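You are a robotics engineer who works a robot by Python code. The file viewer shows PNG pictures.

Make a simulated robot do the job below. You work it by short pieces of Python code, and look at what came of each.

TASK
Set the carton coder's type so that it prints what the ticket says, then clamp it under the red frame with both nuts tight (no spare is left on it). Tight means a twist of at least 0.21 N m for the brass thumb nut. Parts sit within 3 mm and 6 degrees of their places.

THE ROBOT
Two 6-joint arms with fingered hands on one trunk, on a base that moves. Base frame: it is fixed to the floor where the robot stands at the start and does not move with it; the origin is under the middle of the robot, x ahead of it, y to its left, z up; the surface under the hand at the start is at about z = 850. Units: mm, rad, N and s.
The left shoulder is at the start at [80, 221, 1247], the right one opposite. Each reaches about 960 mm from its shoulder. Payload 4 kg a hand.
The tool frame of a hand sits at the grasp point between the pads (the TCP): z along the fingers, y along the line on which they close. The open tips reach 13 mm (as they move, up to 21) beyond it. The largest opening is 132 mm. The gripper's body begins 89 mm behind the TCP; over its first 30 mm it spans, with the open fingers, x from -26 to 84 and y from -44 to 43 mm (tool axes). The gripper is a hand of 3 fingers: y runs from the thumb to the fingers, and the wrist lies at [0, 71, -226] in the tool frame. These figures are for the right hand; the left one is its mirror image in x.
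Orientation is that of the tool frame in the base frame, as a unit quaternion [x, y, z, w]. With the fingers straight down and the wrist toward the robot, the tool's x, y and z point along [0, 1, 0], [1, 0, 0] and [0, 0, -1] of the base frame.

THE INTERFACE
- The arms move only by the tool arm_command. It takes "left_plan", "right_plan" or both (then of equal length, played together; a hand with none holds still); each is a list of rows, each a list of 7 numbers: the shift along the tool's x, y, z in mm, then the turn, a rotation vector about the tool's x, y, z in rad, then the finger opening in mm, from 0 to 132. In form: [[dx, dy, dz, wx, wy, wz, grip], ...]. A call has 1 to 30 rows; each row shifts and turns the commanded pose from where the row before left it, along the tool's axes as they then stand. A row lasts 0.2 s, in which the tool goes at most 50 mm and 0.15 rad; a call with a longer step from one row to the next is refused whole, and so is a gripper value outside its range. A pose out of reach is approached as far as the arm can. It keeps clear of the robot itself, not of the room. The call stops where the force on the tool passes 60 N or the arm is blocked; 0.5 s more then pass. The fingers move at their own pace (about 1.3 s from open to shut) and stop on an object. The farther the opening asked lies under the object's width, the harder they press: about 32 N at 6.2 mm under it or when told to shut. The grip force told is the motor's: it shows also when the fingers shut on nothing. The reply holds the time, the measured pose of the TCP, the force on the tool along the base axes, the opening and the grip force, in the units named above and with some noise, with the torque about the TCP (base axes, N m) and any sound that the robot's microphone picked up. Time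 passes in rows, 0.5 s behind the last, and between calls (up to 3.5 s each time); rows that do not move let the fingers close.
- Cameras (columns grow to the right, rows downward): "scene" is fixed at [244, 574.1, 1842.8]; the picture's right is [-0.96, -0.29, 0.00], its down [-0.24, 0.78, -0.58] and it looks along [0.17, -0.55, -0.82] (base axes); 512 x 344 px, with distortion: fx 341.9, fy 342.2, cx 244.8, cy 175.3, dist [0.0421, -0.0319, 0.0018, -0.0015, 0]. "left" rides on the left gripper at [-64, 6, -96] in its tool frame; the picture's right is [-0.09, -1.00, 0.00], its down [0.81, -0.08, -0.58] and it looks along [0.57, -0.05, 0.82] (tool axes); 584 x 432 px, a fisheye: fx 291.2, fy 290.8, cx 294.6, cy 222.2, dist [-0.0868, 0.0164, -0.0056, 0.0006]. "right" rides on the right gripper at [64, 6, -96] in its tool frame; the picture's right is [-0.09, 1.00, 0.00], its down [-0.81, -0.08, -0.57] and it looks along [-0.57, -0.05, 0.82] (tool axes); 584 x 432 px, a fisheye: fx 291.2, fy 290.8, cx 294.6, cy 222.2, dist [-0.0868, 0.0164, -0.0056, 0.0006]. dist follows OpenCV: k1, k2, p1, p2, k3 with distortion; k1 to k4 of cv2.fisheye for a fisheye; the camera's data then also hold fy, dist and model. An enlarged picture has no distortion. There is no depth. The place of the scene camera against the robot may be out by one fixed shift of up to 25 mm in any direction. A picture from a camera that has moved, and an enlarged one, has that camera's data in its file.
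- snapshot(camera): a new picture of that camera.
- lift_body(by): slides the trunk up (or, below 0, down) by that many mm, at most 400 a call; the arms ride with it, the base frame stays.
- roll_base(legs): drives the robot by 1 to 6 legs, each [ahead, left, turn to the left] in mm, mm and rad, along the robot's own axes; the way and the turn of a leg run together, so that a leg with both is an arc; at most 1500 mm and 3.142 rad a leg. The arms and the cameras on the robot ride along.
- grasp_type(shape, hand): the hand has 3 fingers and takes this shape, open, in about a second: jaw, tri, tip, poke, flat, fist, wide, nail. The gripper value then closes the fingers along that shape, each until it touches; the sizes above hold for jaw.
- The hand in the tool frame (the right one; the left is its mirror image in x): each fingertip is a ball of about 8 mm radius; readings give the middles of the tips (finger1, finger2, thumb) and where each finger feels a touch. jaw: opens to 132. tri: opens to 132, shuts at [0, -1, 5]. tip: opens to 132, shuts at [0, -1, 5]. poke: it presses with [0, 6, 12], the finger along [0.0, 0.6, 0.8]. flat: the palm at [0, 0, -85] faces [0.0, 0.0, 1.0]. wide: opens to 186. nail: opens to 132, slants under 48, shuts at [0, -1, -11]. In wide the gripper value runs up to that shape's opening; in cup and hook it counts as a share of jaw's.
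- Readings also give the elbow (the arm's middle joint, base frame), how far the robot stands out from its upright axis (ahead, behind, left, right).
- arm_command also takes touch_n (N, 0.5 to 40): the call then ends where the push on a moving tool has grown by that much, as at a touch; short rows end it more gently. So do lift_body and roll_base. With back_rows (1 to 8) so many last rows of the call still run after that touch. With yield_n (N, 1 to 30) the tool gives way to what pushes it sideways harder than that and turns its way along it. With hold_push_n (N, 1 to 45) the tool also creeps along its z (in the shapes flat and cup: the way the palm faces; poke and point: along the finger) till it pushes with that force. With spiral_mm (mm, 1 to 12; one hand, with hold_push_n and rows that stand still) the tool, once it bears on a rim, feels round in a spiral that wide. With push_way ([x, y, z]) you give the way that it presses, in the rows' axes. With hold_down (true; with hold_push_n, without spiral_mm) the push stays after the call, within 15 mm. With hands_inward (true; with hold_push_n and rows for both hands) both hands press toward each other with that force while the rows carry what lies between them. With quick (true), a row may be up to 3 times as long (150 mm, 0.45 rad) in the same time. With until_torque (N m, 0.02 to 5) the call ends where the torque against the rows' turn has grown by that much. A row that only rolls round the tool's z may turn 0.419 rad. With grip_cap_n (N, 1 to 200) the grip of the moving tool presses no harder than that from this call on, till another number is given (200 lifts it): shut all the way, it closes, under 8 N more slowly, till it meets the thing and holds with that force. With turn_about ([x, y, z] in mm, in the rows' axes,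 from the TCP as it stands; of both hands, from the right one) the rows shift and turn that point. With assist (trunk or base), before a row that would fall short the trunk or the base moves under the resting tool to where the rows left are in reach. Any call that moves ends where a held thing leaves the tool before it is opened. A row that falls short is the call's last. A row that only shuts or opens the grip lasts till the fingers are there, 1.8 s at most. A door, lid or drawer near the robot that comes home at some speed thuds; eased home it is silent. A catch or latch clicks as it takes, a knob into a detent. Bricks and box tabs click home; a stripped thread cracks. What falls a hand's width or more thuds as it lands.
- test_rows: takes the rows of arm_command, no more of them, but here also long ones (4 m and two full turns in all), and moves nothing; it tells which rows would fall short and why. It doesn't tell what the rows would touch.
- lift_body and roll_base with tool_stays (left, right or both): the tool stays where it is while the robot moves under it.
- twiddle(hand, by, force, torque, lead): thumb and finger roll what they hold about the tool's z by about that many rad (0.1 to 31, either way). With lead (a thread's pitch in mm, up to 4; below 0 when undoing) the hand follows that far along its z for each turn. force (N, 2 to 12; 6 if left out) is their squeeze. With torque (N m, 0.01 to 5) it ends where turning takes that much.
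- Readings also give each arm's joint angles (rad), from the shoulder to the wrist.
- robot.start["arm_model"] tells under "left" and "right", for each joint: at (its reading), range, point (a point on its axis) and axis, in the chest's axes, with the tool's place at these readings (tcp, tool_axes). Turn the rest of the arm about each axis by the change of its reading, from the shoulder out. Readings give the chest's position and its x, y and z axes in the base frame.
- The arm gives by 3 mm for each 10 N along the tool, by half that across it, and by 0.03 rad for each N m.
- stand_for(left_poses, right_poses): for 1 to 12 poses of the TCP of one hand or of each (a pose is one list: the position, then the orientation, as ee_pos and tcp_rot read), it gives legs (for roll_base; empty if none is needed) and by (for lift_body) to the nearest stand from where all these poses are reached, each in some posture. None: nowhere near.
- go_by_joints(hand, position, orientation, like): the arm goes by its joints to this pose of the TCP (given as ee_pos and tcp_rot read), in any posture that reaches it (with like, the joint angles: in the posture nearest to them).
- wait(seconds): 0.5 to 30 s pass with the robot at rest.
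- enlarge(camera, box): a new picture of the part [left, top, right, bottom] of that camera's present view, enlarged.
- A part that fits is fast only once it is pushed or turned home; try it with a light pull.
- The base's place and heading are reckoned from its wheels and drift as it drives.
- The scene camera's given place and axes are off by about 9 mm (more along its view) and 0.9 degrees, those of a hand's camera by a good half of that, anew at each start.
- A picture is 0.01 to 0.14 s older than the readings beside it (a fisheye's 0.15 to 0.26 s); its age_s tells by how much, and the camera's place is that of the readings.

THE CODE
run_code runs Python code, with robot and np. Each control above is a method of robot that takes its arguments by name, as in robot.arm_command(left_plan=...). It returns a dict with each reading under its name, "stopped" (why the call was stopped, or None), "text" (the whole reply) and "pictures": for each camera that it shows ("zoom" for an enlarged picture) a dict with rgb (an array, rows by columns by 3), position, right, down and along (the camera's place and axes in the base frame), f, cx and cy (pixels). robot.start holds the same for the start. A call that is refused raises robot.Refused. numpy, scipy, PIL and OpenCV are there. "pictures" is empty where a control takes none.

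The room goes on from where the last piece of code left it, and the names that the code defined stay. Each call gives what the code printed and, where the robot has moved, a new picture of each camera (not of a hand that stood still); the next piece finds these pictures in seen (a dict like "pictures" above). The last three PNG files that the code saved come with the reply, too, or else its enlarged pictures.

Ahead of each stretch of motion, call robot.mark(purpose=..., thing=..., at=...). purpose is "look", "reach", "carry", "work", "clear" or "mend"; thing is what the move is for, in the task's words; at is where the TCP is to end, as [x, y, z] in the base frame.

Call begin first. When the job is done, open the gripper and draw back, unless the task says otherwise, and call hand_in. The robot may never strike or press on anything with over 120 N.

Request:
begin()

```text
The code runs in /workdir/runs/start0.
time_s: 0.0
left_ee_pos: [688.5, 442.9, 701.8]
left_tcp_rot: [0.685, 0.685, 0.224, 0.104]
left_contact_force: [0.0, 1.0, -0.4]
left_moment: [0.02, 0.01, 0.01]
left_gripper_width: 131.8
left_grasp_force: 0.0
left_shape: jaw
left_fingertips: [[-12.8, 74.2, 5.1], [11.7, 74.1, 4.7], [-0.1, -75.2, 3.7]]
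left_joint angles: [0.311, 0.637, 0.0, 0.942, -0.218, -1.751, -0.272]
left_elbow: [321.6, 296.7, 965.5]
right_ee_pos: [225.9, -346.6, 1287.0]
right_tcp_rot: [0.707, 0.707, -0.002, -0.001]
right_contact_force: [0.6, -0.2, 0.1]
right_moment: [0.0, 0.02, -0.01]
right_gripper_width: 132.0
right_grasp_force: 0.0
right_shape: jaw
right_fingertips: [[12.0, 74.2, 4.5], [-11.5, 74.2, 5.1], [0.2, -75.0, 4.0]]
right_joint angles: [0.534, 1.325, 0.0, 2.3, 0.37, 2.005, -0.264]
right_elbow: [399.3, -412.1, 1193.3]
trunk travel left (down, up): [-499.0, 341.0]
robot x, y, heading: [0.8, 0.5, 0.004]
stands out: [769.0, 290.0, 465.0, 487.0]
chest position: [4.2, 0.4, 1245.9]
chest axes: [[1.0, 0.0, -0.003], [0.0, 1.0, 0.0002], [0.003, -0.0002, 1.0]]
at 0 s; pictures: scene, right, left
```

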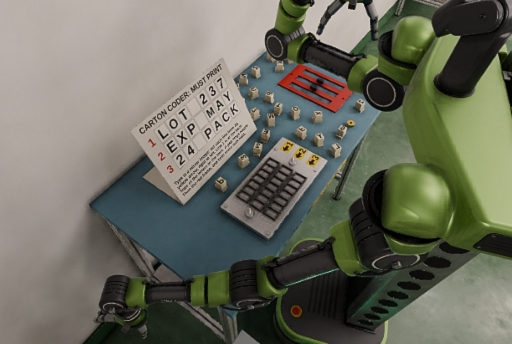

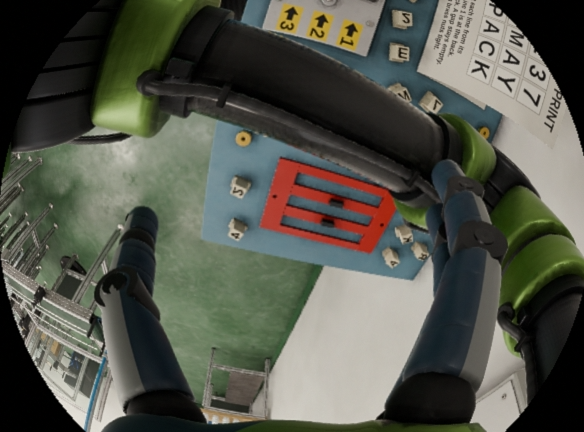

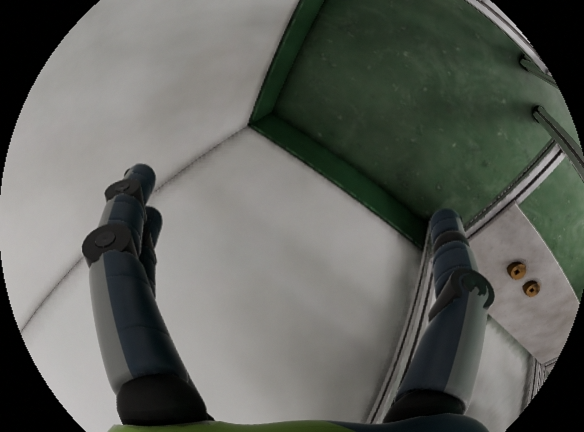

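```python
import json
print(robot.start.keys())
for k,v in robot.start['pictures'].items():
    print(k,{a:b for a,b in v.items() if a!='rgb'})
print(robot.start['arm_model'])
a=robot.enlarge(camera='scene',box=[125,50,265,210])
b=robot.enlarge(camera='scene',box=[210,125,340,245])
c=robot.enlarge(camera='scene',box=[230,45,380,165])
print({k:v for k,v in a['pictures']['zoom'].items() if k!='rgb'}, a['pictures']['zoom']['rgb'].shape)
```

```text
dict_keys(['stopped', 'text', 'time_s', 'left_ee_pos', 'left_tcp_rot', 'left_contact_force', 'left_moment', 'left_gripper_width', 'left_grasp_force', 'left_shape', 'left_fingertips', 'left_joint angles', 'left_elbow', 'right_ee_pos', 'right_tcp_rot', 'right_contact_force', 'right_moment', 'right_gripper_width', 'right_grasp_force', 'right_shape', 'right_fingertips', 'right_joint angles', 'right_elbow', 'trunk travel left (down, up)', 'robot x, y, heading', 'stands out', 'chest position', 'chest axes', 'pictures', 'arm_model'])
scene {'position': array([ 244. ,  574.1, 1842.8]), 'right': array([-0.9574, -0.2888,  0.    ]), 'down': array([-0.2355,  0.7808, -0.5788]), 'along': array([ 0.1671, -0.5541, -0.8155]), 'f': 341.9, 'cx': 244.8, 'cy': 175.3, 'fy': 342.2, 'dist': array([ 0.0421, -0.0319,  0.0018, -0.0015,  0.    ]), 'model': 'radial', 'age_s': 0.028}
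right {'position': array([ 232.6, -282.7, 1381.9]), 'right': array([ 0.9955, -0.0946, -0.0031]), 'down': array([-0.0755, -0.813 ,  0.5774]), 'along': array([-0.0571, -0.5746, -0.8164]), 'f': 291.2, 'cx': 294.6, 'cy': 222.2, 'fy': 290.8, 'dist': array([-0.0868,  0.0164, -0.0056,  0.0006]), 'model': 'fisheye', 'age_s': 0.217}
left {'position': array([652.5, 362.4, 778. ]), 'right': array([-0.8859, -0.0518, -0.4611]), 'down': array([-0.3575,  0.7098,  0.607 ]), 'along': array([ 0.2958,  0.7025, -0.6473]), 'f': 291.2, 'cx': 294.6, 'cy': 222.2, 'fy': 290.8, 'dist': array([-0.0868,  0.0164, -0.0056,  0.0006]), 'model': 'fisheye', 'age_s': 0.203}
{'left': {'at': [0.31032, 0.63774, 0.0, 0.94248, -0.21834, -1.75004, -0.27245], 'range': [[-1.8675, 1.8675], [-1.15192, 2.16421], [0.0, 0.0], [0.03491, 2.56563], [-2.86234, 2.86234], [-2.00713, 2.00713], [-3.00197, 3.00197]], 'point': [[75.9, 221.1, 103.9], [76.2, 221.1, 0.3], [140.3, 241.5, -89.9], [318.7, 298.5, -277.6], [423.3, 332.0, -314.2], [644.8, 403.0, -311.4], [629.2, 413.6, -378.8]], 'axis': [[-0.003, 0.0002, 1.0], [0.3053, -0.9522, 0.0011], [0.0, 0.0, 0.0], [0.3053, -0.9522, 0.0011], [-0.9522, -0.3053, -0.0123], [0.3007, -0.9291, -0.2155], [0.2233, -0.1511, 0.963]], 'slides': [False, False, False, False, False, False, False], 'tcp': [684.5, 442.8, -541.0], 'tool_axes': [[-0.0401, 0.9857, 0.1639], [0.8896, -0.0395, 0.455], [0.455, 0.1641, -0.8753]]}, 'right': {'at': [0.53407, 1.32523, 0.0, 2.30069, 0.37001, 2.00451, -0.26285], 'range': [[-1.8675, 1.8675], [-1.15192, 2.16421], [0.0, 0.0], [0.03491, 2.56563], [-2.86234, 2.86234], [-2.00713, 2.00713], [-3.00197, 3.00197]], 'point': [[75.9, -220.5, 104.0], [76.2, -220.6, 0.4], [170.2, -276.1, -26.6], [397.4, -410.4, -52.9], [382.1, -401.6, 61.5], [288.3, -346.4, 267.1], [243.4,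 -346.5, 213.3]], 'axis': [[0.003, -0.0002, -1.0], [-0.509, -0.8608, -0.0014], [0.0, 0.0, 0.0], [-0.509, -0.8608, -0.0014], [-0.4034, 0.2372, 0.8837], [-0.1996, -0.9654, 0.168], [-0.6407, -0.0011, -0.7678]], 'slides': [False, False, False, False, False, False, False], 'tcp': [218.2, -346.7, 41.3], 'tool_axes': [[0.0001, 1.0, -0.0015], [1.0, -0.0001, 0.0027], [0.0027, -0.0015, -1.0]]}}
{'position': array([ 244. ,  574.1, 1842.8]), 'right': array([-0.9574, -0.2888,  0.    ]), 'down': array([-0.2355,  0.7808, -0.5788]), 'along': array([ 0.1671, -0.5541, -0.8155]), 'f': 741.2, 'cx': 363.1, 'cy': 270.5, 'age_s': 0.028} (346, 512, 3)
at 0 s; pictures: 002_zoom.png, 003_zoom.png, 004_zoom.png
```

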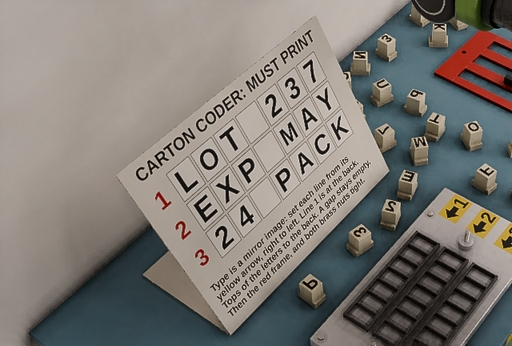

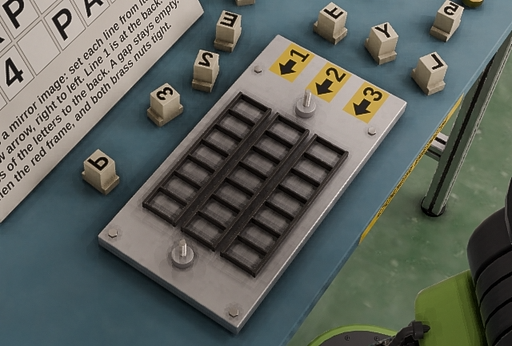

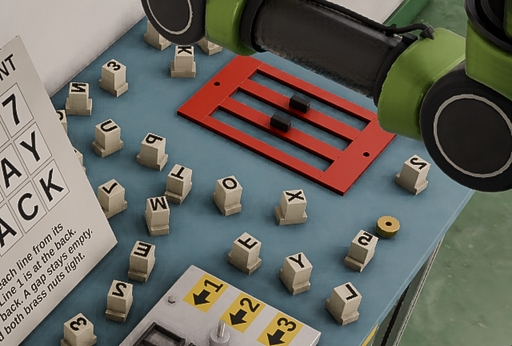

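```python
a=robot.enlarge(camera='scene',box=[165,115,255,205])
b=robot.enlarge(camera='right',box=[190,100,350,270])
c=robot.enlarge(camera='right',box=[350,0,560,170])
```

```text
at 0 s; pictures: 005_zoom.png, 006_zoom.png, 007_zoom.png
```

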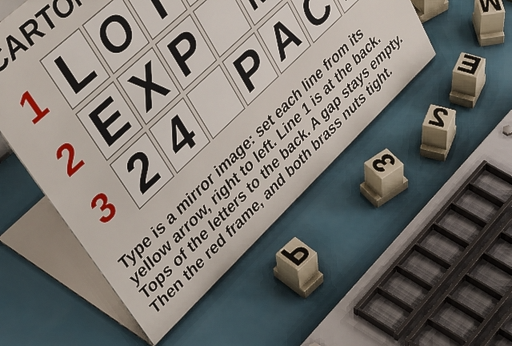

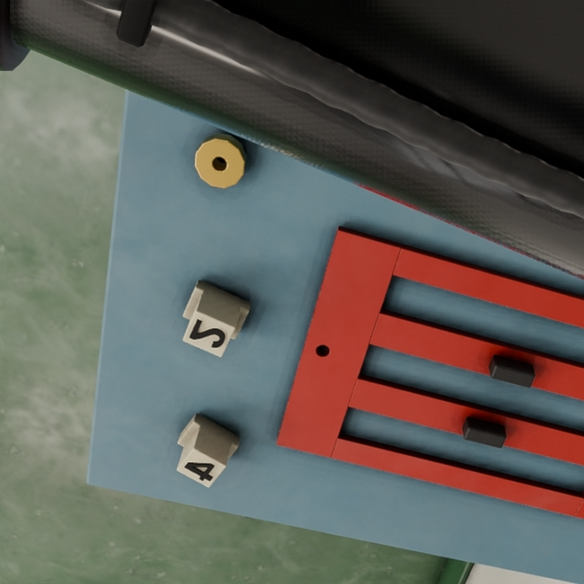

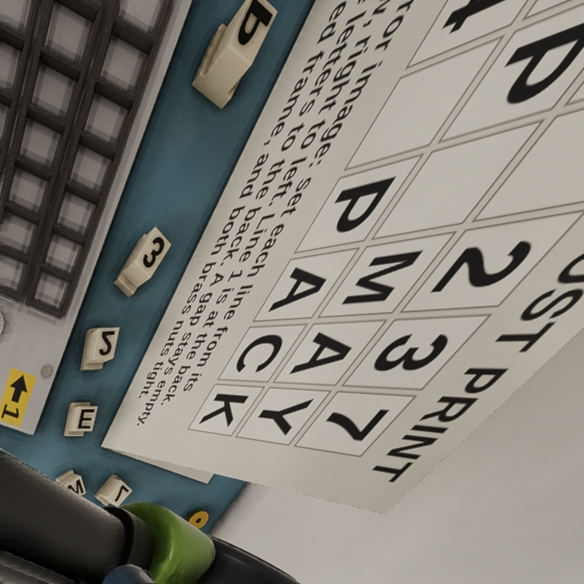

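```python
a=robot.enlarge(camera='right',box=[350,190,460,290])
b=robot.enlarge(camera='left',box=[470,200,584,340])
c=robot.enlarge(camera='right',box=[250,0,430,100])
```

```text
at 0 s; pictures: 008_zoom.png, 009_zoom.png, 010_zoom.png
```

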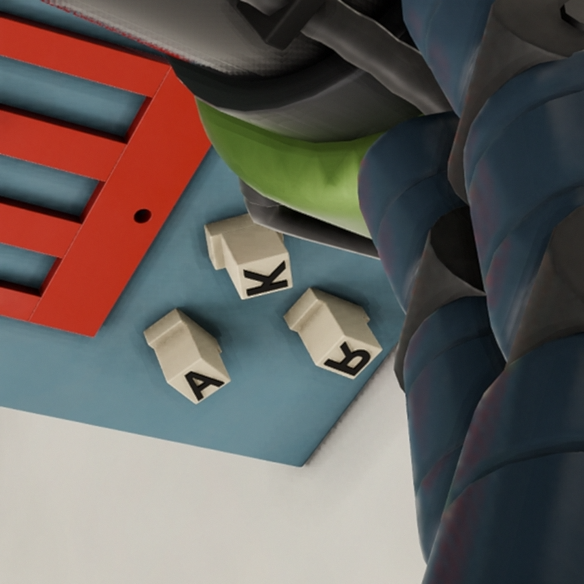

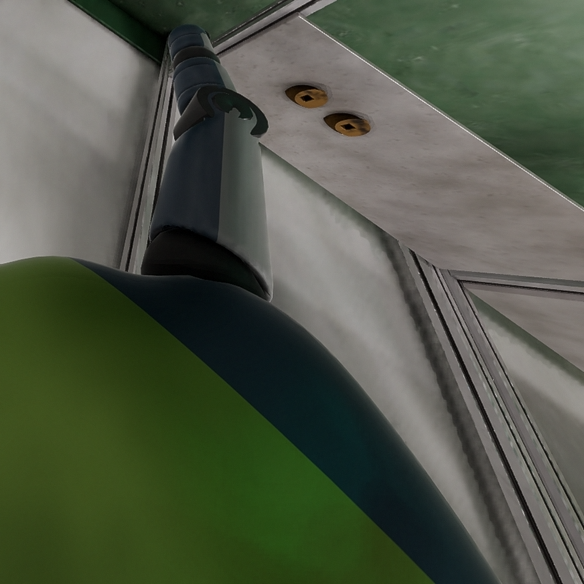

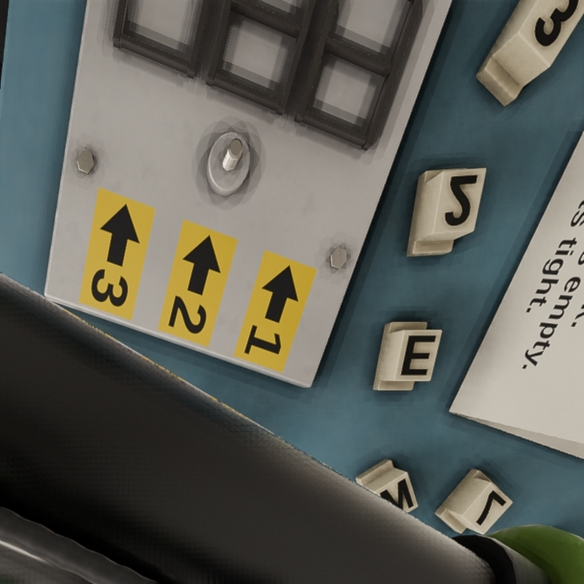

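```python
import cv2, numpy as np
from PIL import Image, ImageDraw
from scipy.spatial.transform import Rotation as R
def zoom(cam,box):
    return robot.enlarge(camera=cam,box=[int(round(b)) for b in box])['pictures']['zoom']
def proj(p,P):
    P=np.asarray(P,float); d=P-p['position']
    x=d@p['right']; y=d@p['down']; z=d@p['along']
    fy=p.get('fy',p['f'])
    m=p.get('model')
    if m=='fisheye':
        r=np.hypot(x,y); th=np.arctan2(r,z); k=p['dist']
        td=th*(1+k[0]*th**2+k[1]*th**4+k[2]*th**6+k[3]*th**8)
        s=td/np.maximum(r,1e-9)
        return np.stack([p['f']*x*s+p['cx'],fy*y*s+p['cy']],-1)
    a=x/z;b=y/z
    if m=='radial':
        k1,k2,p1,p2,k3=p['dist']; r2=a*a+b*b; c=1+k1*r2+k2*r2*r2+k3*r2**3
        a,b=a*c+2*p1*a*b+p2*(r2+2*a*a), b*c+p1*(r2+2*b*b)+2*p2*a*b
    return np.stack([p['f']*a+p['cx'],fy*b+p['cy']],-1)
def ray(p,uv):
    uv=np.asarray(uv,float); m=p.get('model'); fy=p.get('fy',p['f'])
    K=np.array([[p['f'],0,p['cx']],[0,fy,p['cy']],[0,0,1]])
    if m=='fisheye':
        a=(uv[0]-p['cx'])/p['f']; b=(uv[1]-p['cy'])/fy; td=np.hypot(a,b); th=td; k=p['dist']
        for _ in range(30):
            th=th-(th*(1+k[0]*th**2+k[1]*th**4+k[2]*th**6+k[3]*th**8)-td)/(1+3*k[0]*th**2+5*k[1]*th**4+7*k[2]*th**6+9*k[3]*th**8)
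        v=np.array([np.sin(th)*a/max(td,1e-9),np.sin(th)*b/max(td,1e-9),np.cos(th)])
    elif m=='radial':
        q=cv2.undistortPoints(uv.reshape(1,1,2),K,np.array(p['dist'])).ravel(); v=np.array([q[0],q[1],1])
    else:
        v=np.array([(uv[0]-p['cx'])/p['f'],(uv[1]-p['cy'])/fy,1])
    d=v[0]*p['right']+v[1]*p['down']+v[2]*p['along']
    return d/np.linalg.norm(d)
def onz(p,uv,z):
    d=ray(p,uv); return p['position']+d*(z-p['position'][2])/d[2]
def tri(obs):
    A=np.zeros((3,3));b=np.zeros(3)
    for p,uv in obs:
        d=ray(p,uv);M=np.eye(3)-np.outer(d,d);A+=M;b+=M@p['position']
    X=np.linalg.solve(A,b)
    return X,[float(np.linalg.norm(np.cross(X-p['position'],ray(p,uv)))) for p,uv in obs]
def ortho(pics,z,xr,yr,s):
    # picture: up=+x, left=+y ; s px per mm
    H=int((xr[1]-xr[0])*s);W=int((yr[1]-yr[0])*s)
    X=xr[1]-(np.arange(H)+.5)/s;Y=yr[1]-(np.arange(W)+.5)/s
    P=np.stack([np.repeat(X[:,None],W,1),np.repeat(Y[None],H,0),np.full((H,W),float(z))],-1)
    out=np.zeros((H,W,3),np.uint8);best=np.zeros((H,W))
    for p in pics:
        uv=proj(p,P).astype(np.float32);h,w=p['rgb'].shape[:2]
        m=np.minimum(np.minimum(uv[...,0],w-1-uv[...,0]),np.minimum(uv[...,1],h-1-uv[...,1]))
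        m[((P-p['position'])@p['along'])<=0]=-1
        im=cv2.remap(np.ascontiguousarray(p['rgb']),uv[...,0],uv[...,1],cv2.INTER_CUBIC)
        k=m>best;out[k]=im[k];best[k]=m[k]
    return out
def grid(im,xr,yr,s,step=50):
    I=Image.fromarray(im.copy());D=ImageDraw.Draw(I)
    for x in range(int(np.ceil(xr[0]/step))*step,int(xr[1])+1,step):
        v=(xr[1]-x)*s;D.line([(0,v),(10,v)],fill=(255,255,0));D.text((12,v-5),str(x),fill=(255,255,0))
        for y in range(int(np.ceil(yr[0]/step))*step,int(yr[1])+1,step):
            u=(yr[1]-y)*s;D.line([(u-3,v),(u+3,v)],fill=(0,255,0));D.line([(u,v-3),(u,v+3)],fill=(0,255,0))
    for y in range(int(np.ceil(yr[0]/step))*step,int(yr[1])+1,step):
        u=(yr[1]-y)*s;D.line([(u,0),(u,10)],fill=(255,255,0));D.text((u-10,12),str(y),fill=(255,255,0))
    return I
S0=[]
for x0 in range(195,380,70):
    for y0 in range(35,240,46):
        S0.append(zoom('scene',[x0,y0,x0+85,y0+57]))
print(len(S0),S0[0]['rgb'].shape,S0[0]['f'])
xr=(180,700);yr=(-560,180)
grid(ortho(S0,850,xr,yr,1.8),xr,yr,1.8).save('map850.png')
```

```text
15 (346, 512, 3) 2064.4
at 0 s; pictures: map850.png
```

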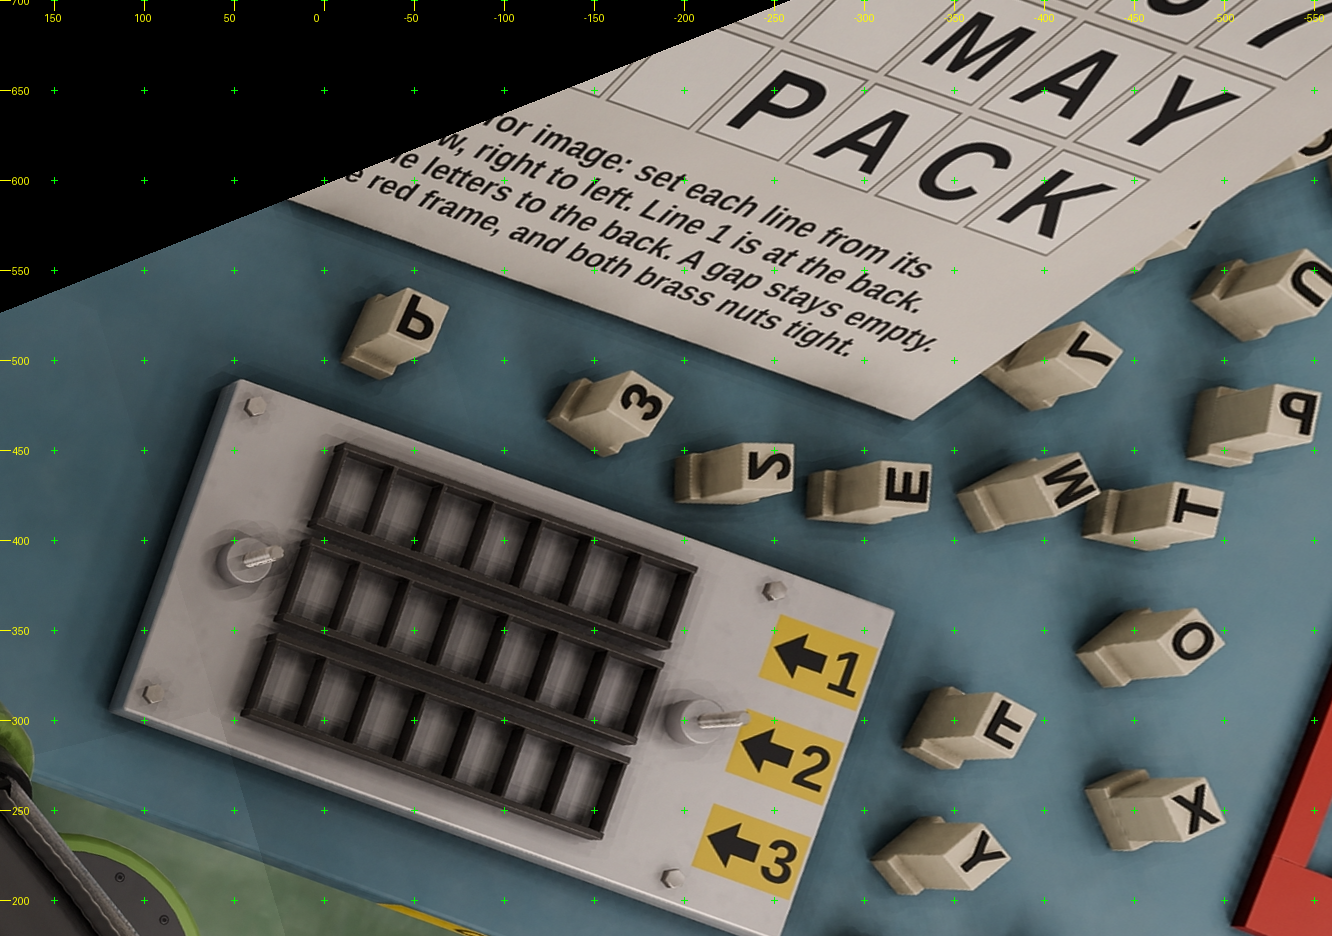

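```python
xr=(-30,700);yr=(-900,-250)
grid(ortho(S0,885,xr,yr,1.8),xr,yr,1.8).save('map885.png')
R0=[]
for x0 in range(170,520,70):
    for y0 in range(0,280,70):
        R0.append(zoom('right',[x0,y0,x0+95,y0+95]))
xr=(-30,750);yr=(-900,150)
grid(ortho(R0,885,xr,yr,1.3),xr,yr,1.3).save('mapR885.png')
```

```text
at 0 s; pictures: map885.png, mapR885.png
```

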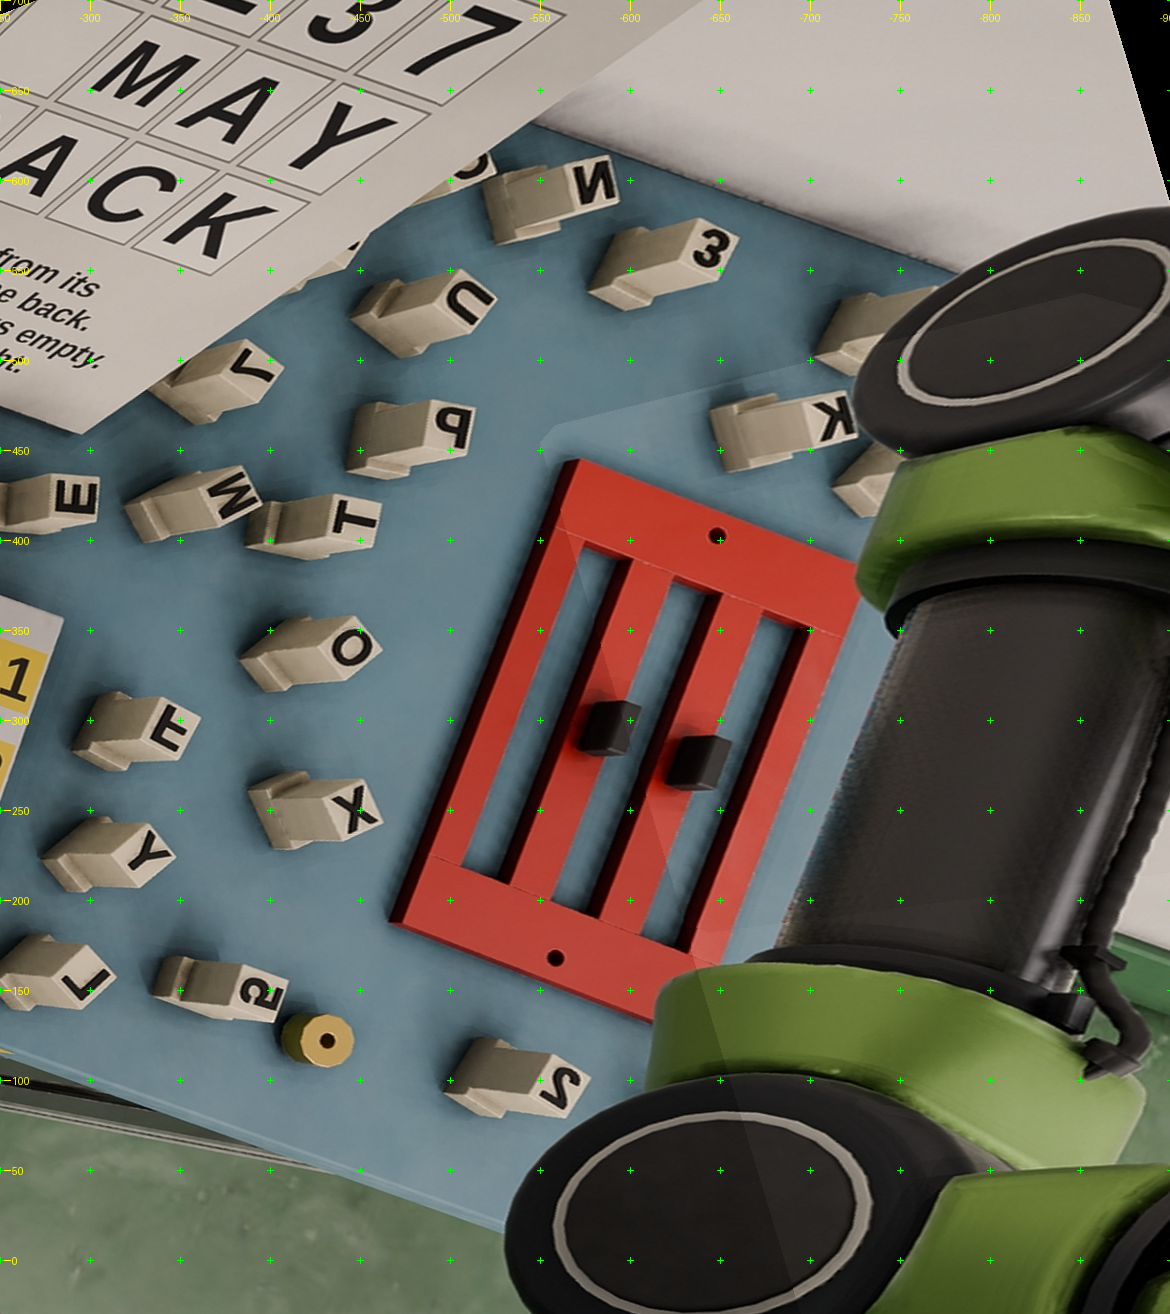

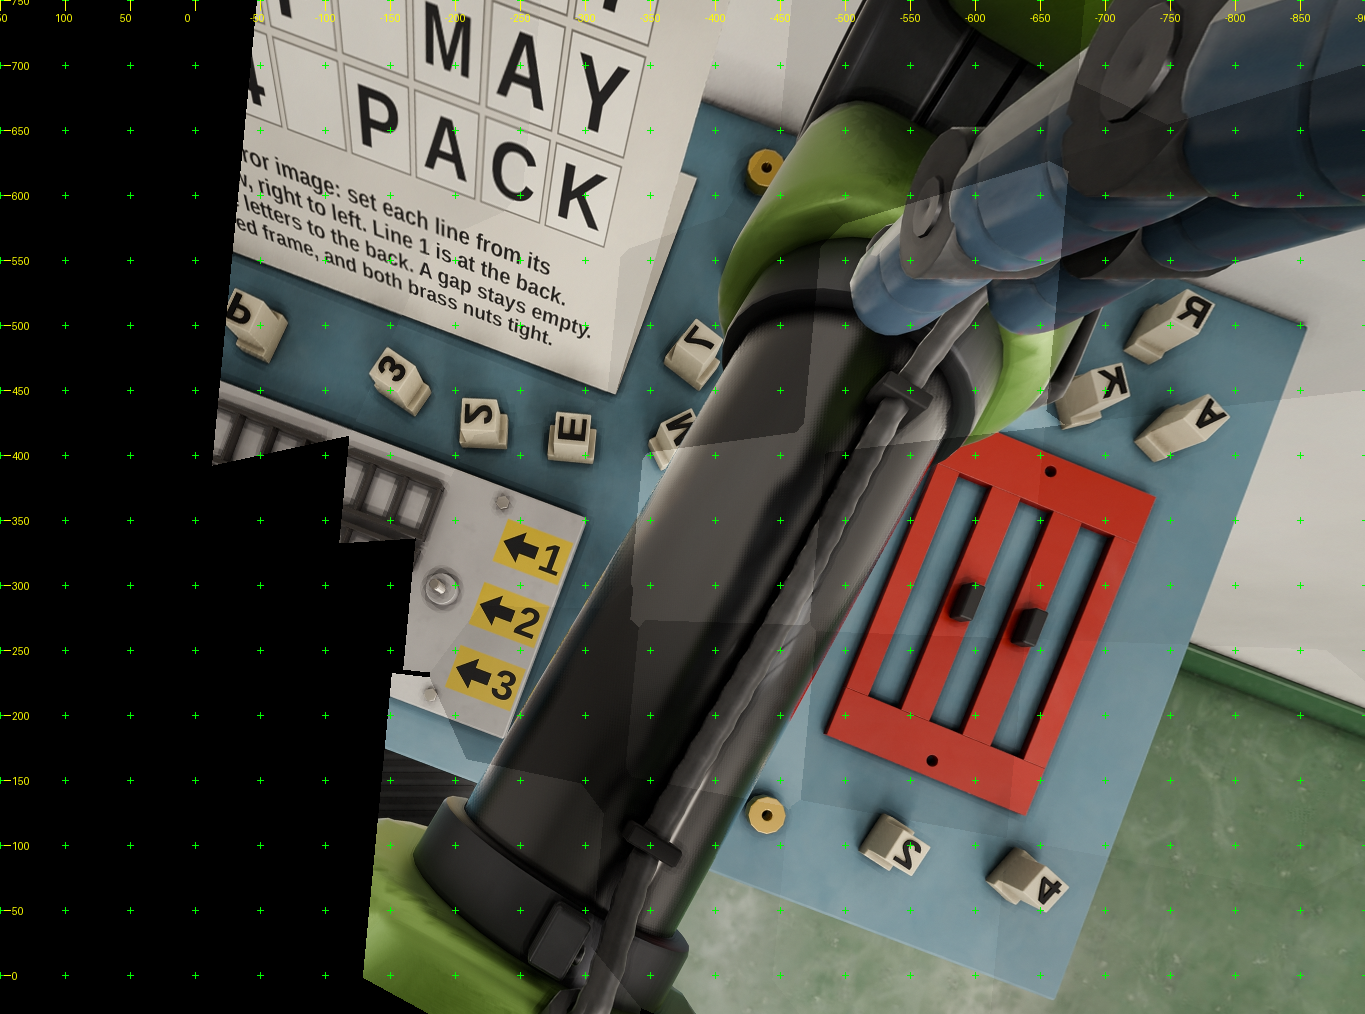

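```python
from scipy.optimize import least_squares
AM=robot.start['arm_model']
CH=np.array(robot.start['chest position']);CA=np.array(robot.start['chest axes']).T
ACT=[0,1,3,4,5,6]
def rod(a,t):
    K=np.array([[0,-a[2],a[1]],[a[2],0,-a[0]],[-a[1],a[0],0]]);return np.eye(3)+np.sin(t)*K+(1-np.cos(t))*K@K
def fk(q,side='right',full=False,ch=None):
    m=AM[side];Rm=np.eye(3);t=np.zeros(3);pts=[];axs=[]
    ch=CH if ch is None else ch
    for i in range(7):
        p=np.array(m['point'][i]);a=np.array(m['axis'][i])
        pts.append(CA@(Rm@p+t)+ch)
        if i==2: axs.append(np.zeros(3));continue
        a=a/np.linalg.norm(a);axs.append(CA@Rm@a)
        Ri=rod(a,q[i]-m['at'][i]);t=t+Rm@(p-Ri@p);Rm=Rm@Ri
    P=CA@(Rm@np.array(m['tcp'])+t)+ch;T=CA@Rm@np.array(m['tool_axes']).T
    return (P,T,np.array(pts),np.array(axs)) if full else (P,T)
def ik(P,T,q0,side='right',it=60,ch=None):
    q=np.array(q0,float);rg=np.array(AM[side]['range'])
    for _ in range(it):
        p,t,pts,axs=fk(q,side,True,ch)
        e=np.r_[(P-p)/300,R.from_matrix(T@t.T).as_rotvec()]
        if np.abs(e).max()<3e-4:break
        J=np.array([np.r_[np.cross(axs[i],p-pts[i])/300,axs[i]] for i in ACT]).T
        dq=np.linalg.solve(J.T@J+1e-4*np.eye(6),J.T@e);dq*=min(1,.4/np.abs(dq).max())
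        q[ACT]+=dq;q=np.clip(q,rg[:,0],rg[:,1])
    return q,float(np.abs(e).max())
def Tdown(deg):
    a=np.radians(deg);y=np.array([np.cos(a),np.sin(a),0]);z=np.array([0,0,-1.]);return np.stack([np.cross(y,z),y,z],1)
q_start=np.array(robot.start['right_joint angles'])
print(fk(q_start))
np.set_printoptions(precision=2,suppress=True,linewidth=200)
rng=np.random.default_rng(0)
def allik(P,T,n=14,side='right',ch=None):
    rg=np.array(AM[side]['range']);out=[]
    for k in range(n):
        q,e=ik(np.array(P,float),T,rng.uniform(rg[:,0],rg[:,1]),side,ch=ch)
        if e<1e-3 and not any(np.abs(q-o).max()<.05 for o in out):out.append(q)
    return out
for P in [(330,-100,900),(160,-290,890),(420,-450,890),(420,-770,890)]:
    print(P)
    for yaw in range(-200,160,30):
        print('  ',yaw,[list(np.round(q[ACT],2).tolist()) for q in allik(P,Tdown(yaw))])
```

```text
(array([ 222.70422779, -346.25817134, 1286.52803909]), array([[-9.29006067e-04,  1.00000753e+00, -6.16708838e-04],
       [ 1.00000070e+00,  9.24239425e-04, -1.86142137e-04],
       [-1.85839701e-04, -6.17030059e-04, -1.00000908e+00]]))
(330, -100, 900)
   -200 []
   -170 []
   -140 []
   -110 []
   -80 []
   -50 []
   -20 []
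   10 []
   40 []
   70 []
   100 []
   130 []
(160, -290, 890)
   -200 []
   -170 []
   -140 []
   -110 []
   -80 []
   -50 []
   -20 []
   10 []
   40 []
   70 []
   100 []
   130 []
(420, -450, 890)
   -200 [[0.65, 0.14, 2.29, 0.19, -1.76, 2.95]]
   -170 [[0.73, 0.19, 2.23, -2.58, 1.89, -0.58], [0.73, 0.19, 2.23, 0.56, -1.89, 2.56]]
   -140 []
   -110 []
   -80 []
   -50 []
   -20 []
   10 []
   40 []
   70 []
   100 [[0.46, 0.19, 2.22, 2.56, 1.9, 0.6], [0.46, 0.19, 2.22, -0.58, -1.9, -2.54]]
   130 [[0.54, 0.14, 2.29, -0.22, -1.76, -2.92]]
(420, -770, 890)
   -200 [[1.09, 0.71, 1.36, 0.45, -1.52, 2.5], [1.09, 0.71, 1.35, -2.69, 1.52, -0.64]]
   -170 [[1.12, 0.8, 1.19, 0.68, -1.72, 2.04], [1.12, 0.8, 1.19, -2.47, 1.72, -1.1]]
   -140 [[1.12, 0.92, 0.95, -2.4, 1.96, -1.56], [1.12, 0.92, 0.95, 0.74, -1.96, 1.58]]
   -110 []
   -80 []
   -50 []
   -20 []
   10 []
   40 [[0.91, 0.85, 1.09, -0.73, -1.83, -1.84], [0.91, 0.85, 1.09, 2.42, 1.83, 1.3]]
   70 [[0.93, 0.75, 1.29, 2.57, 1.6, 0.85], [0.93, 0.75, 1.29, -0.57, -1.6, -2.29]]
   100 [[0.97, 0.68, 1.41, -0.27, -1.44, -2.77]]
   130 [[1.04, 0.67, 1.43, 0.11, -1.41, 3.0]]
at 0 s; pictures: none, as the robot has not moved
```

```python
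def feas(P,yaw,ch,side='right',n=6):
    T=Tdown(yaw);best=None
    d=np.array(P)-ch;sg=1 if side=='right' else -1
    for q0 in ([.3,.3,0,1.5,0,-1.2,0],[.3,.3,0,1.5,0,-1.2,2.3],[.3,.3,0,1.5,0,-1.2,-2.3],[.3,.3,0,1.5,2.5,1.2,0],[.3,.3,0,1.5,-2.5,1.2,0]):
        q,e=ik(np.array(P,float),T,q0,side,it=40,ch=ch)
        if e<1e-3:return q
    return None
for dz in (200,340):
  for dx in (0,-150):
    ch=CH+np.array([dx,0,dz]);print('dz',dz,'dx',dx)
    for P in [(400,-20,900),(240,-150,900),(160,-290,890),(420,-450,890),(600,-480,890),(420,-770,890),(70,-640,890)]:
        print('  ',P,''.join('#' if feas(P,y,ch) is not None else '.' for y in range(-200,160,15)))
print(robot.test_rows(right_plan=[[0,0,300,0,0,0,132]])['text'])
```

```text
dz 200 dx 0
   (400, -20, 900) ###########..........###
   (240, -150, 900) ###.######...........###
   (160, -290, 890) #####............#######
   (420, -450, 890) #######..........######.
   (600, -480, 890) ##########....##########
   (420, -770, 890) ###.............########
   (70, -640, 890) ###..........######.####
dz 200 dx -150
   (400, -20, 900) ###.#######.........####
   (240, -150, 900) ##.######...........####
   (160, -290, 890) .######...........######
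   (420, -450, 890) .########.......########
   (600, -480, 890) ........................
   (420, -770, 890) ........................
   (70, -640, 890) ####..........##########
dz 340 dx 0
   (400, -20, 900) ##############....######
   (240, -150, 900) ###.#########.....######
   (160, -290, 890) ##########..############
   (420, -450, 890) #######################.
   (600, -480, 890) ####................####
   (420, -770, 890) ........................
   (70, -640, 890) ###################.####
dz 340 dx -150
   (400, -20, 900) ###.########.......#####
   (240, -150, 900) ##.#########.....#######
   (160, -290, 890) .#########.....#########
   (420, -450, 890) ######............######
   (600, -480, 890) ........................
   (420, -770, 890) ........................
   (70, -640, 890) ########################
right hand would fall short: row 1 (row 1: joint 5 at its end (1 is at the shoulder); short by 288.0 mm and 0.0 rad; the last pose is in reach with the trunk moved by -300.0 mm; with assist the robot looks for a place from which the rows are in reach)
right fingertips at the last pose, as now bent (base frame): [[298.0, -335.0, 982.0], [298.0, -359.0, 982.0], [149.0, -347.0, 983.0]]
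at 0 s; pictures: scene
```

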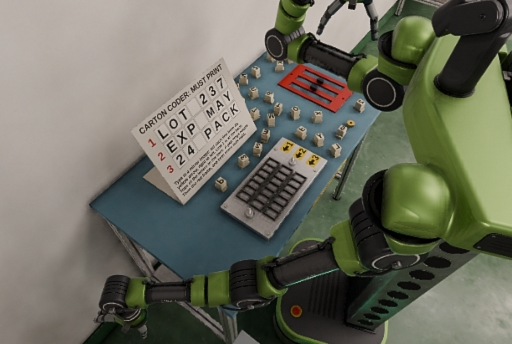

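```python
a=zoom('scene',[230,130,450,344]);Image.fromarray(a['rgb']).resize((1024,int(1024*a['rgb'].shape[0]/512))).save('a.png')
b=zoom('scene',[60,180,300,344]);Image.fromarray(b['rgb']).resize((1024,int(1024*b['rgb'].shape[0]/512))).save('b.png')
sc=robot.start['pictures']['scene']
for uv in [(335,196),(345,165),(275,330),(290,265),(225,315)]:
    print(uv,onz(sc,uv,0),onz(sc,uv,250))
for uv in [(89,204),(193,290),(380,112)]:print(uv,onz(sc,uv,850))
```

```text
(335, 196) [  29.07 -689.59    0.  ] [  58.23 -518.15  250.  ]
(345, 165) [  -0.37 -954.9     0.  ] [  32.79 -747.47  250.  ]
(275, 330) [205.44 179.98   0.  ] [210.67 233.44 250.  ]
(290, 265) [ 204.81 -166.45    0.  ] [210.13 -65.99 250.  ]
(225, 315) [466.14 185.26   0.  ] [436.01 238.01 250.  ]
(89, 204) [910.54 161.09 850.  ]
(193, 290) [473.12 326.99 850.  ]
(380, 112) [  10.83 -563.02  850.  ]
at 0 s; pictures: a.png, b.png
```

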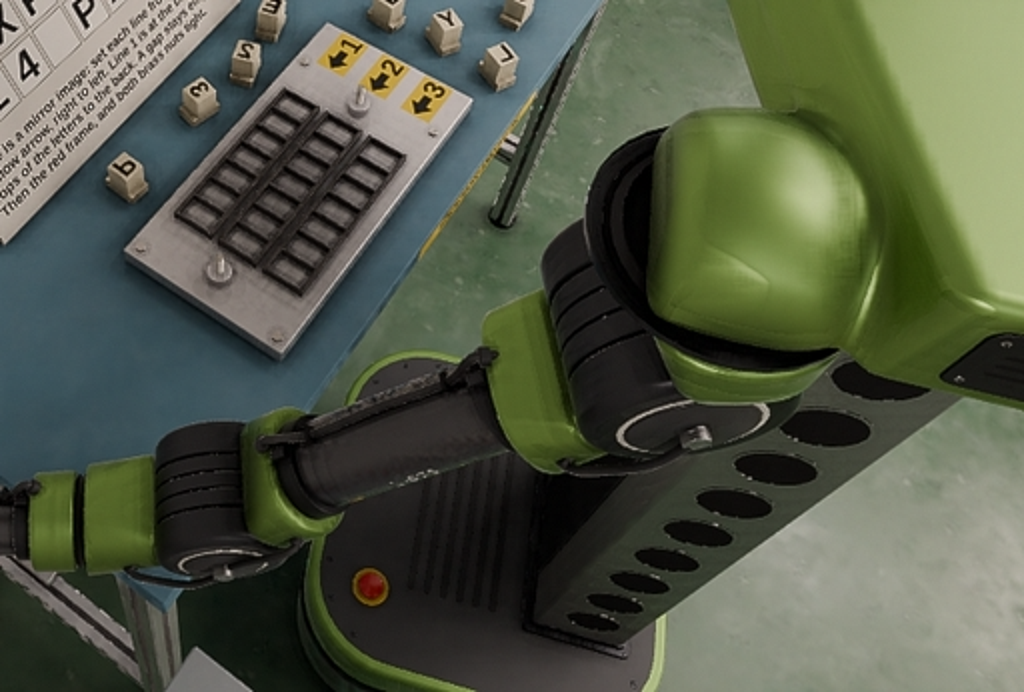

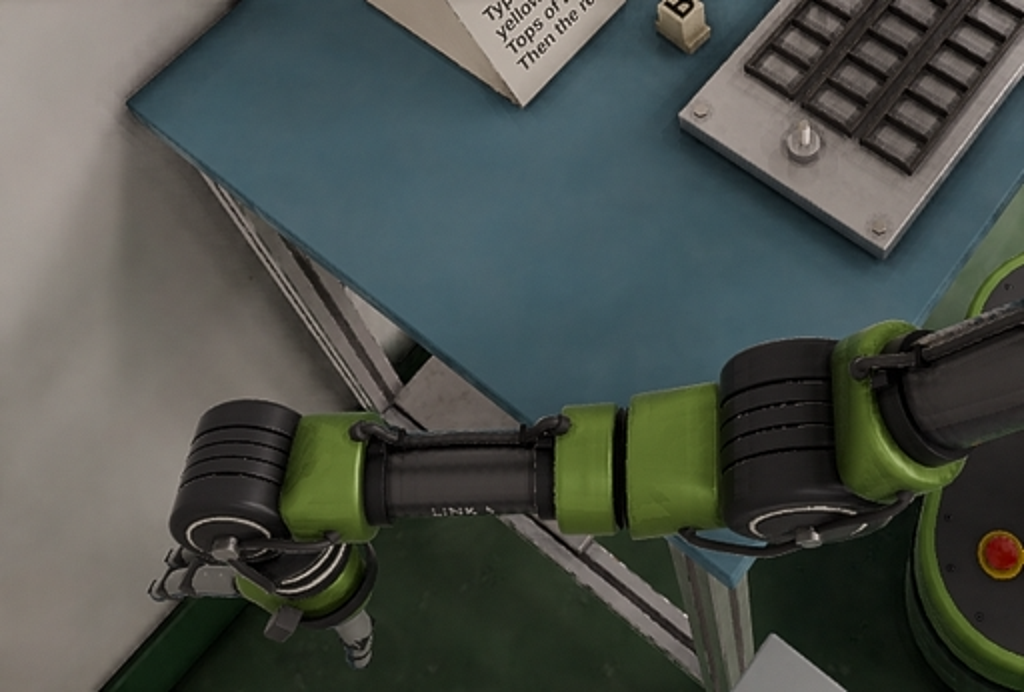

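```python
PC={'P1':(510,-22),'3a':(465,-141),'2a':(433,-209),'E':(422,-283),'7':(495,-380),'M':(426,-367),'T':(411,-435),'P2':(461,-489),'U':(529,-496),'O':(339,-432),'F':(294,-334),'X':(251,-435),'Y':(226,-320),'L':(155,-286),'5':(150,-384),'2b':(99,-550),'N':(594,-565),'3b':(558,-630),'K':(462,-699),'C':(605,-497),'R':(500,-750),'A2':(426,-768),'4':(68,-645)}
def sheet(ims,names,nc=6):
    h,w=ims[0].shape[:2];nr=(len(ims)+nc-1)//nc
    I=Image.new('RGB',(nc*w,nr*h));D=ImageDraw.Draw(I)
    for i,(m,n) in enumerate(zip(ims,names)):
        I.paste(Image.fromarray(m),((i%nc)*w,(i//nc)*h));D.text(((i%nc)*w+3,(i//nc)*h+3),n,fill=(255,255,0))
    return I
ims=[];nm=[]
for n,(x,y) in PC.items():
    src=R0 if n in('R','A2','4') else S0
    ims.append(ortho(src,897,(x-25,x+25),(y-25,y+25),4.4));nm.append(n)
sheet(ims,nm).save('faces.png')
```

```text
at 0 s; pictures: faces.png
```

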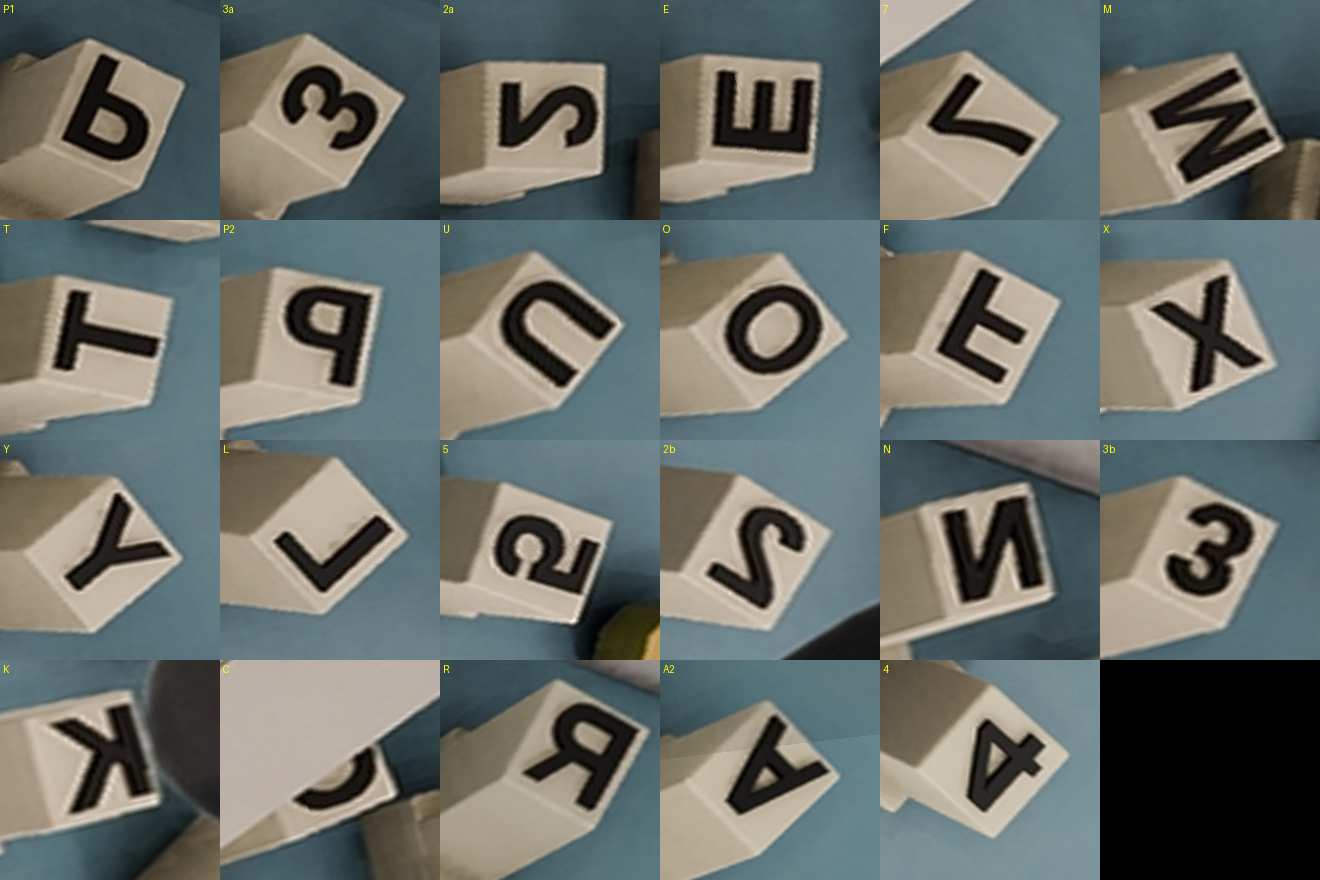

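```python
TH={'P1':155,'3a':-125,'2a':-90,'E':-93,'7':55,'M':117,'T':79,'P2':-11,'O':-40,'X':22,'Y':-50,'L':-47,'2b':-32,'3b':152,'K':15,'A2':137,'4':137}
RG=np.array(AM['right']['range'])
def wrap(a):return (a+180)%360-180
def ikA(P,T,ch,q0=None):
    P=np.array(P,float)
    if q0 is None:
        sh=ch+np.array([76,-221,0]);d=P-sh;az=np.arctan2(d[1],d[0]);yaw=np.arctan2(T[1,1],T[0,1])
        rel=(yaw-az+np.pi)%(2*np.pi)-np.pi
        q0=[-az,.3,0,1.5,.6*np.sin(rel)*-1,-1.4,-rel]
    # unclipped wrist, to see margins
    m=AM['right'];old=m['range'];m['range']=[[-3,3],[-2,3],[0,0],[0.03,3],[-4,4],[-3,3],[-4,4]]
    try:q,e=ik(P,T,q0,it=40,ch=ch)
    finally:m['range']=old
    mg=np.minimum(q-RG[:,0],RG[:,1]-q)[ACT]
    mg[2]=min(q[3]-.35,RG[3,1]-q[3])
    return q,(mg.min() if e<1e-3 else -9)
cells={'1R':(357,-168),'1L':(420,0),'3R':(262,-132),'3L':(325,36)}
for sh in [(0,0),(-35,-100),(-60,-180),(20,-100)]:
  for dz in (280,335):
    ch=CH+np.array([sh[0],sh[1],dz]);print('shift',sh,'dz',dz)
    print('  place',{n:[round(float(ikA((x,y,900),Tdown(a),ch)[1]),2) for a in(-20,160)] for n,(x,y) in cells.items()})
    print('  pick',{n:[round(float(ikA((*PC[n],885),Tdown(a+k),ch)[1]),2) for k in(0,180)] for n,a in TH.items()})
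```

```text
shift (0, 0) dz 280
  place {'1R': [-0.23, 0.59], '1L': [-0.02, 0.71], '3R': [-0.13, 0.49], '3L': [0.05, 0.54]}
  pick {'P1': [0.82, 0.09], '3a': [0.85, -0.06], '2a': [0.33, 0.29], 'E': [0.23, 0.39], '7': [0.24, 0.52], 'M': [0.83, -0.09], 'T': [0.57, 0.12], 'P2': [-0.04, 0.48], 'O': [-0.24, -0.12], 'X': [0.12, 0.47], 'Y': [-0.21, 0.44], 'L': [-0.15, 0.23], '2b': [-0.02, 0.16], '3b': [0.27, -9.0], 'K': [-9.0, -0.01], 'A2': [0.16, -9.0], '4': [0.13, 0.01]}
shift (0, 0) dz 335
  place {'1R': [-0.07, 0.76], '1L': [0.13, 0.84], '3R': [0.01, 0.6], '3L': [0.18, 0.67]}
  pick {'P1': [0.83, 0.29], '3a': [0.98, 0.1], '2a': [0.46, 0.42], 'E': [0.36, 0.51], '7': [0.39, 0.65], 'M': [0.93, 0.07], 'T': [0.7, 0.27], 'P2': [0.21, 0.57], 'O': [-0.07, -0.12], 'X': [0.25, 0.59], 'Y': [-0.06, 0.49], 'L': [0.0, 0.31], '2b': [0.12, 0.16], '3b': [-9.0, -9.0], 'K': [-9.0, -9.0], 'A2': [-9.0, -9.0], '4': [0.13, 0.18]}
shift (-35, -100) dz 280
  place {'1R': [-0.12, 0.75], '1L': [0.15, 0.69], '3R': [-0.02, 0.59], '3L': [0.18, 0.53]}
  pick {'P1': [0.66, -9.0], '3a': [0.65, -0.03], '2a': [0.51, 0.18], 'E': [0.42, 0.24], '7': [0.14, 0.67], 'M': [0.71, 0.02], 'T': [0.4, 0.26], 'P2': [-0.11, 0.16], 'O': [-0.22, 0.41], 'X': [-0.07, 0.6], 'Y': [-0.06, 0.52], 'L': [0.04, 0.43], '2b': [-0.11, 0.26], '3b': [-0.05, -9.0], 'K': [-9.0, 0.6], 'A2': [0.05, -9.0], '4': [0.19, -0.11]}
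shift (-35, -100) dz 335
  place {'1R': [0.03, 0.91], '1L': [0.34, 0.77], '3R': [0.11, 0.71], '3L': [0.33, 0.67]}
  pick {'P1': [0.35, -9.0], '3a': [0.75, 0.18], '2a': [0.64, 0.33], 'E': [0.54, 0.37], '7': [0.31, 0.8], 'M': [0.83, 0.17], 'T': [0.52, 0.4], 'P2': [0.12, 0.21], 'O': [-0.06, 0.49], 'X': [0.08, 0.71], 'Y': [0.08, 0.58], 'L': [0.17, 0.48], '2b': [0.04, 0.26], '3b': [-0.01, -9.0], 'K': [-9.0, 0.25], 'A2': [0.11, -9.0], '4': [0.19, 0.05]}
shift (-60, -180) dz 280
  place {'1R': [-0.01, 0.7], '1L': [-0.05, 0.61], '3R': [0.07, 0.53], '3L': [0.33, 0.59]}
  pick {'P1': [-0.14, -9.0], '3a': [0.5, 0.14], '2a': [0.64, 0.16], 'E': [0.56, 0.17], '7': [0.11, 0.79], 'M': [0.58, 0.13], 'T': [0.27, 0.39], 'P2': [-0.11, -0.13], 'O': [-0.16, 0.71], 'X': [-0.18, 0.56], 'Y': [0.09, 0.49], 'L': [0.24, 0.29], '2b': [-0.16, 0.45], '3b': [0.0, -9.0], 'K': [0.12, 0.81], 'A2': [-0.12, -9.0], '4': [0.28, -0.16]}
shift (-60, -180) dz 335
  place {'1R': [0.14, 0.83], '1L': [-9.0, 0.27], '3R': [0.2, 0.65], '3L': [0.06, 0.45]}
  pick {'P1': [-9.0, -9.0], '3a': [0.6, -9.0], '2a': [0.78, 0.33], 'E': [0.69, 0.32], '7': [0.31, 0.81], 'M': [0.71, 0.28], 'T': [0.41, 0.52], 'P2': [0.12, -0.13], 'O': [-0.0, 0.86], 'X': [-0.03, 0.65], 'Y': [0.22, 0.6], 'L': [0.36, 0.41], '2b': [-0.01, 0.46], '3b': [0.04, -9.0], 'K': [-9.0, 0.55], 'A2': [-0.11, -9.0], '4': [0.28, -0.01]}
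shift (20, -100) dz 280
  place {'1R': [-0.1, 0.66], '1L': [0.12, 0.61], '3R': [0.04, 0.49], '3L': [0.2, 0.45]}
  pick {'P1': [0.74, 0.23], '3a': [0.59, -0.12], '2a': [0.52, 0.13], 'E': [0.41, 0.2], '7': [0.09, 0.63], 'M': [0.71, -0.02], 'T': [0.4, 0.21], 'P2': [-0.18, 0.24], 'O': [-0.24, 0.34], 'X': [-0.0, 0.55], 'Y': [-0.04, 0.4], 'L': [0.09, 0.2], '2b': [-0.01, -0.01], '3b': [0.03, -9.0], 'K': [0.28, 0.75], 'A2': [0.17, -9.0], '4': [0.0, -0.04]}
shift (20, -100) dz 335
  place {'1R': [0.04, 0.84], '1L': [0.27, 0.74], '3R': [0.17, 0.6], '3L': [0.34, 0.58]}
  pick {'P1': [0.62, 0.0], '3a': [0.68, 0.06], '2a': [0.64, 0.26], 'E': [0.53, 0.33], '7': [0.24, 0.75], 'M': [0.83, 0.12], 'T': [0.53, 0.34], 'P2': [0.01, 0.3], 'O': [-0.08, 0.41], 'X': [0.13, 0.63], 'Y': [0.09, 0.46], 'L': [0.22, 0.32], '2b': [0.12, -0.01], '3b': [0.07, -9.0], 'K': [-9.0, 0.52], 'A2': [0.23, -9.0], '4': [0.0, 0.11]}
at 0 s; pictures: none, as the robot has not moved
```

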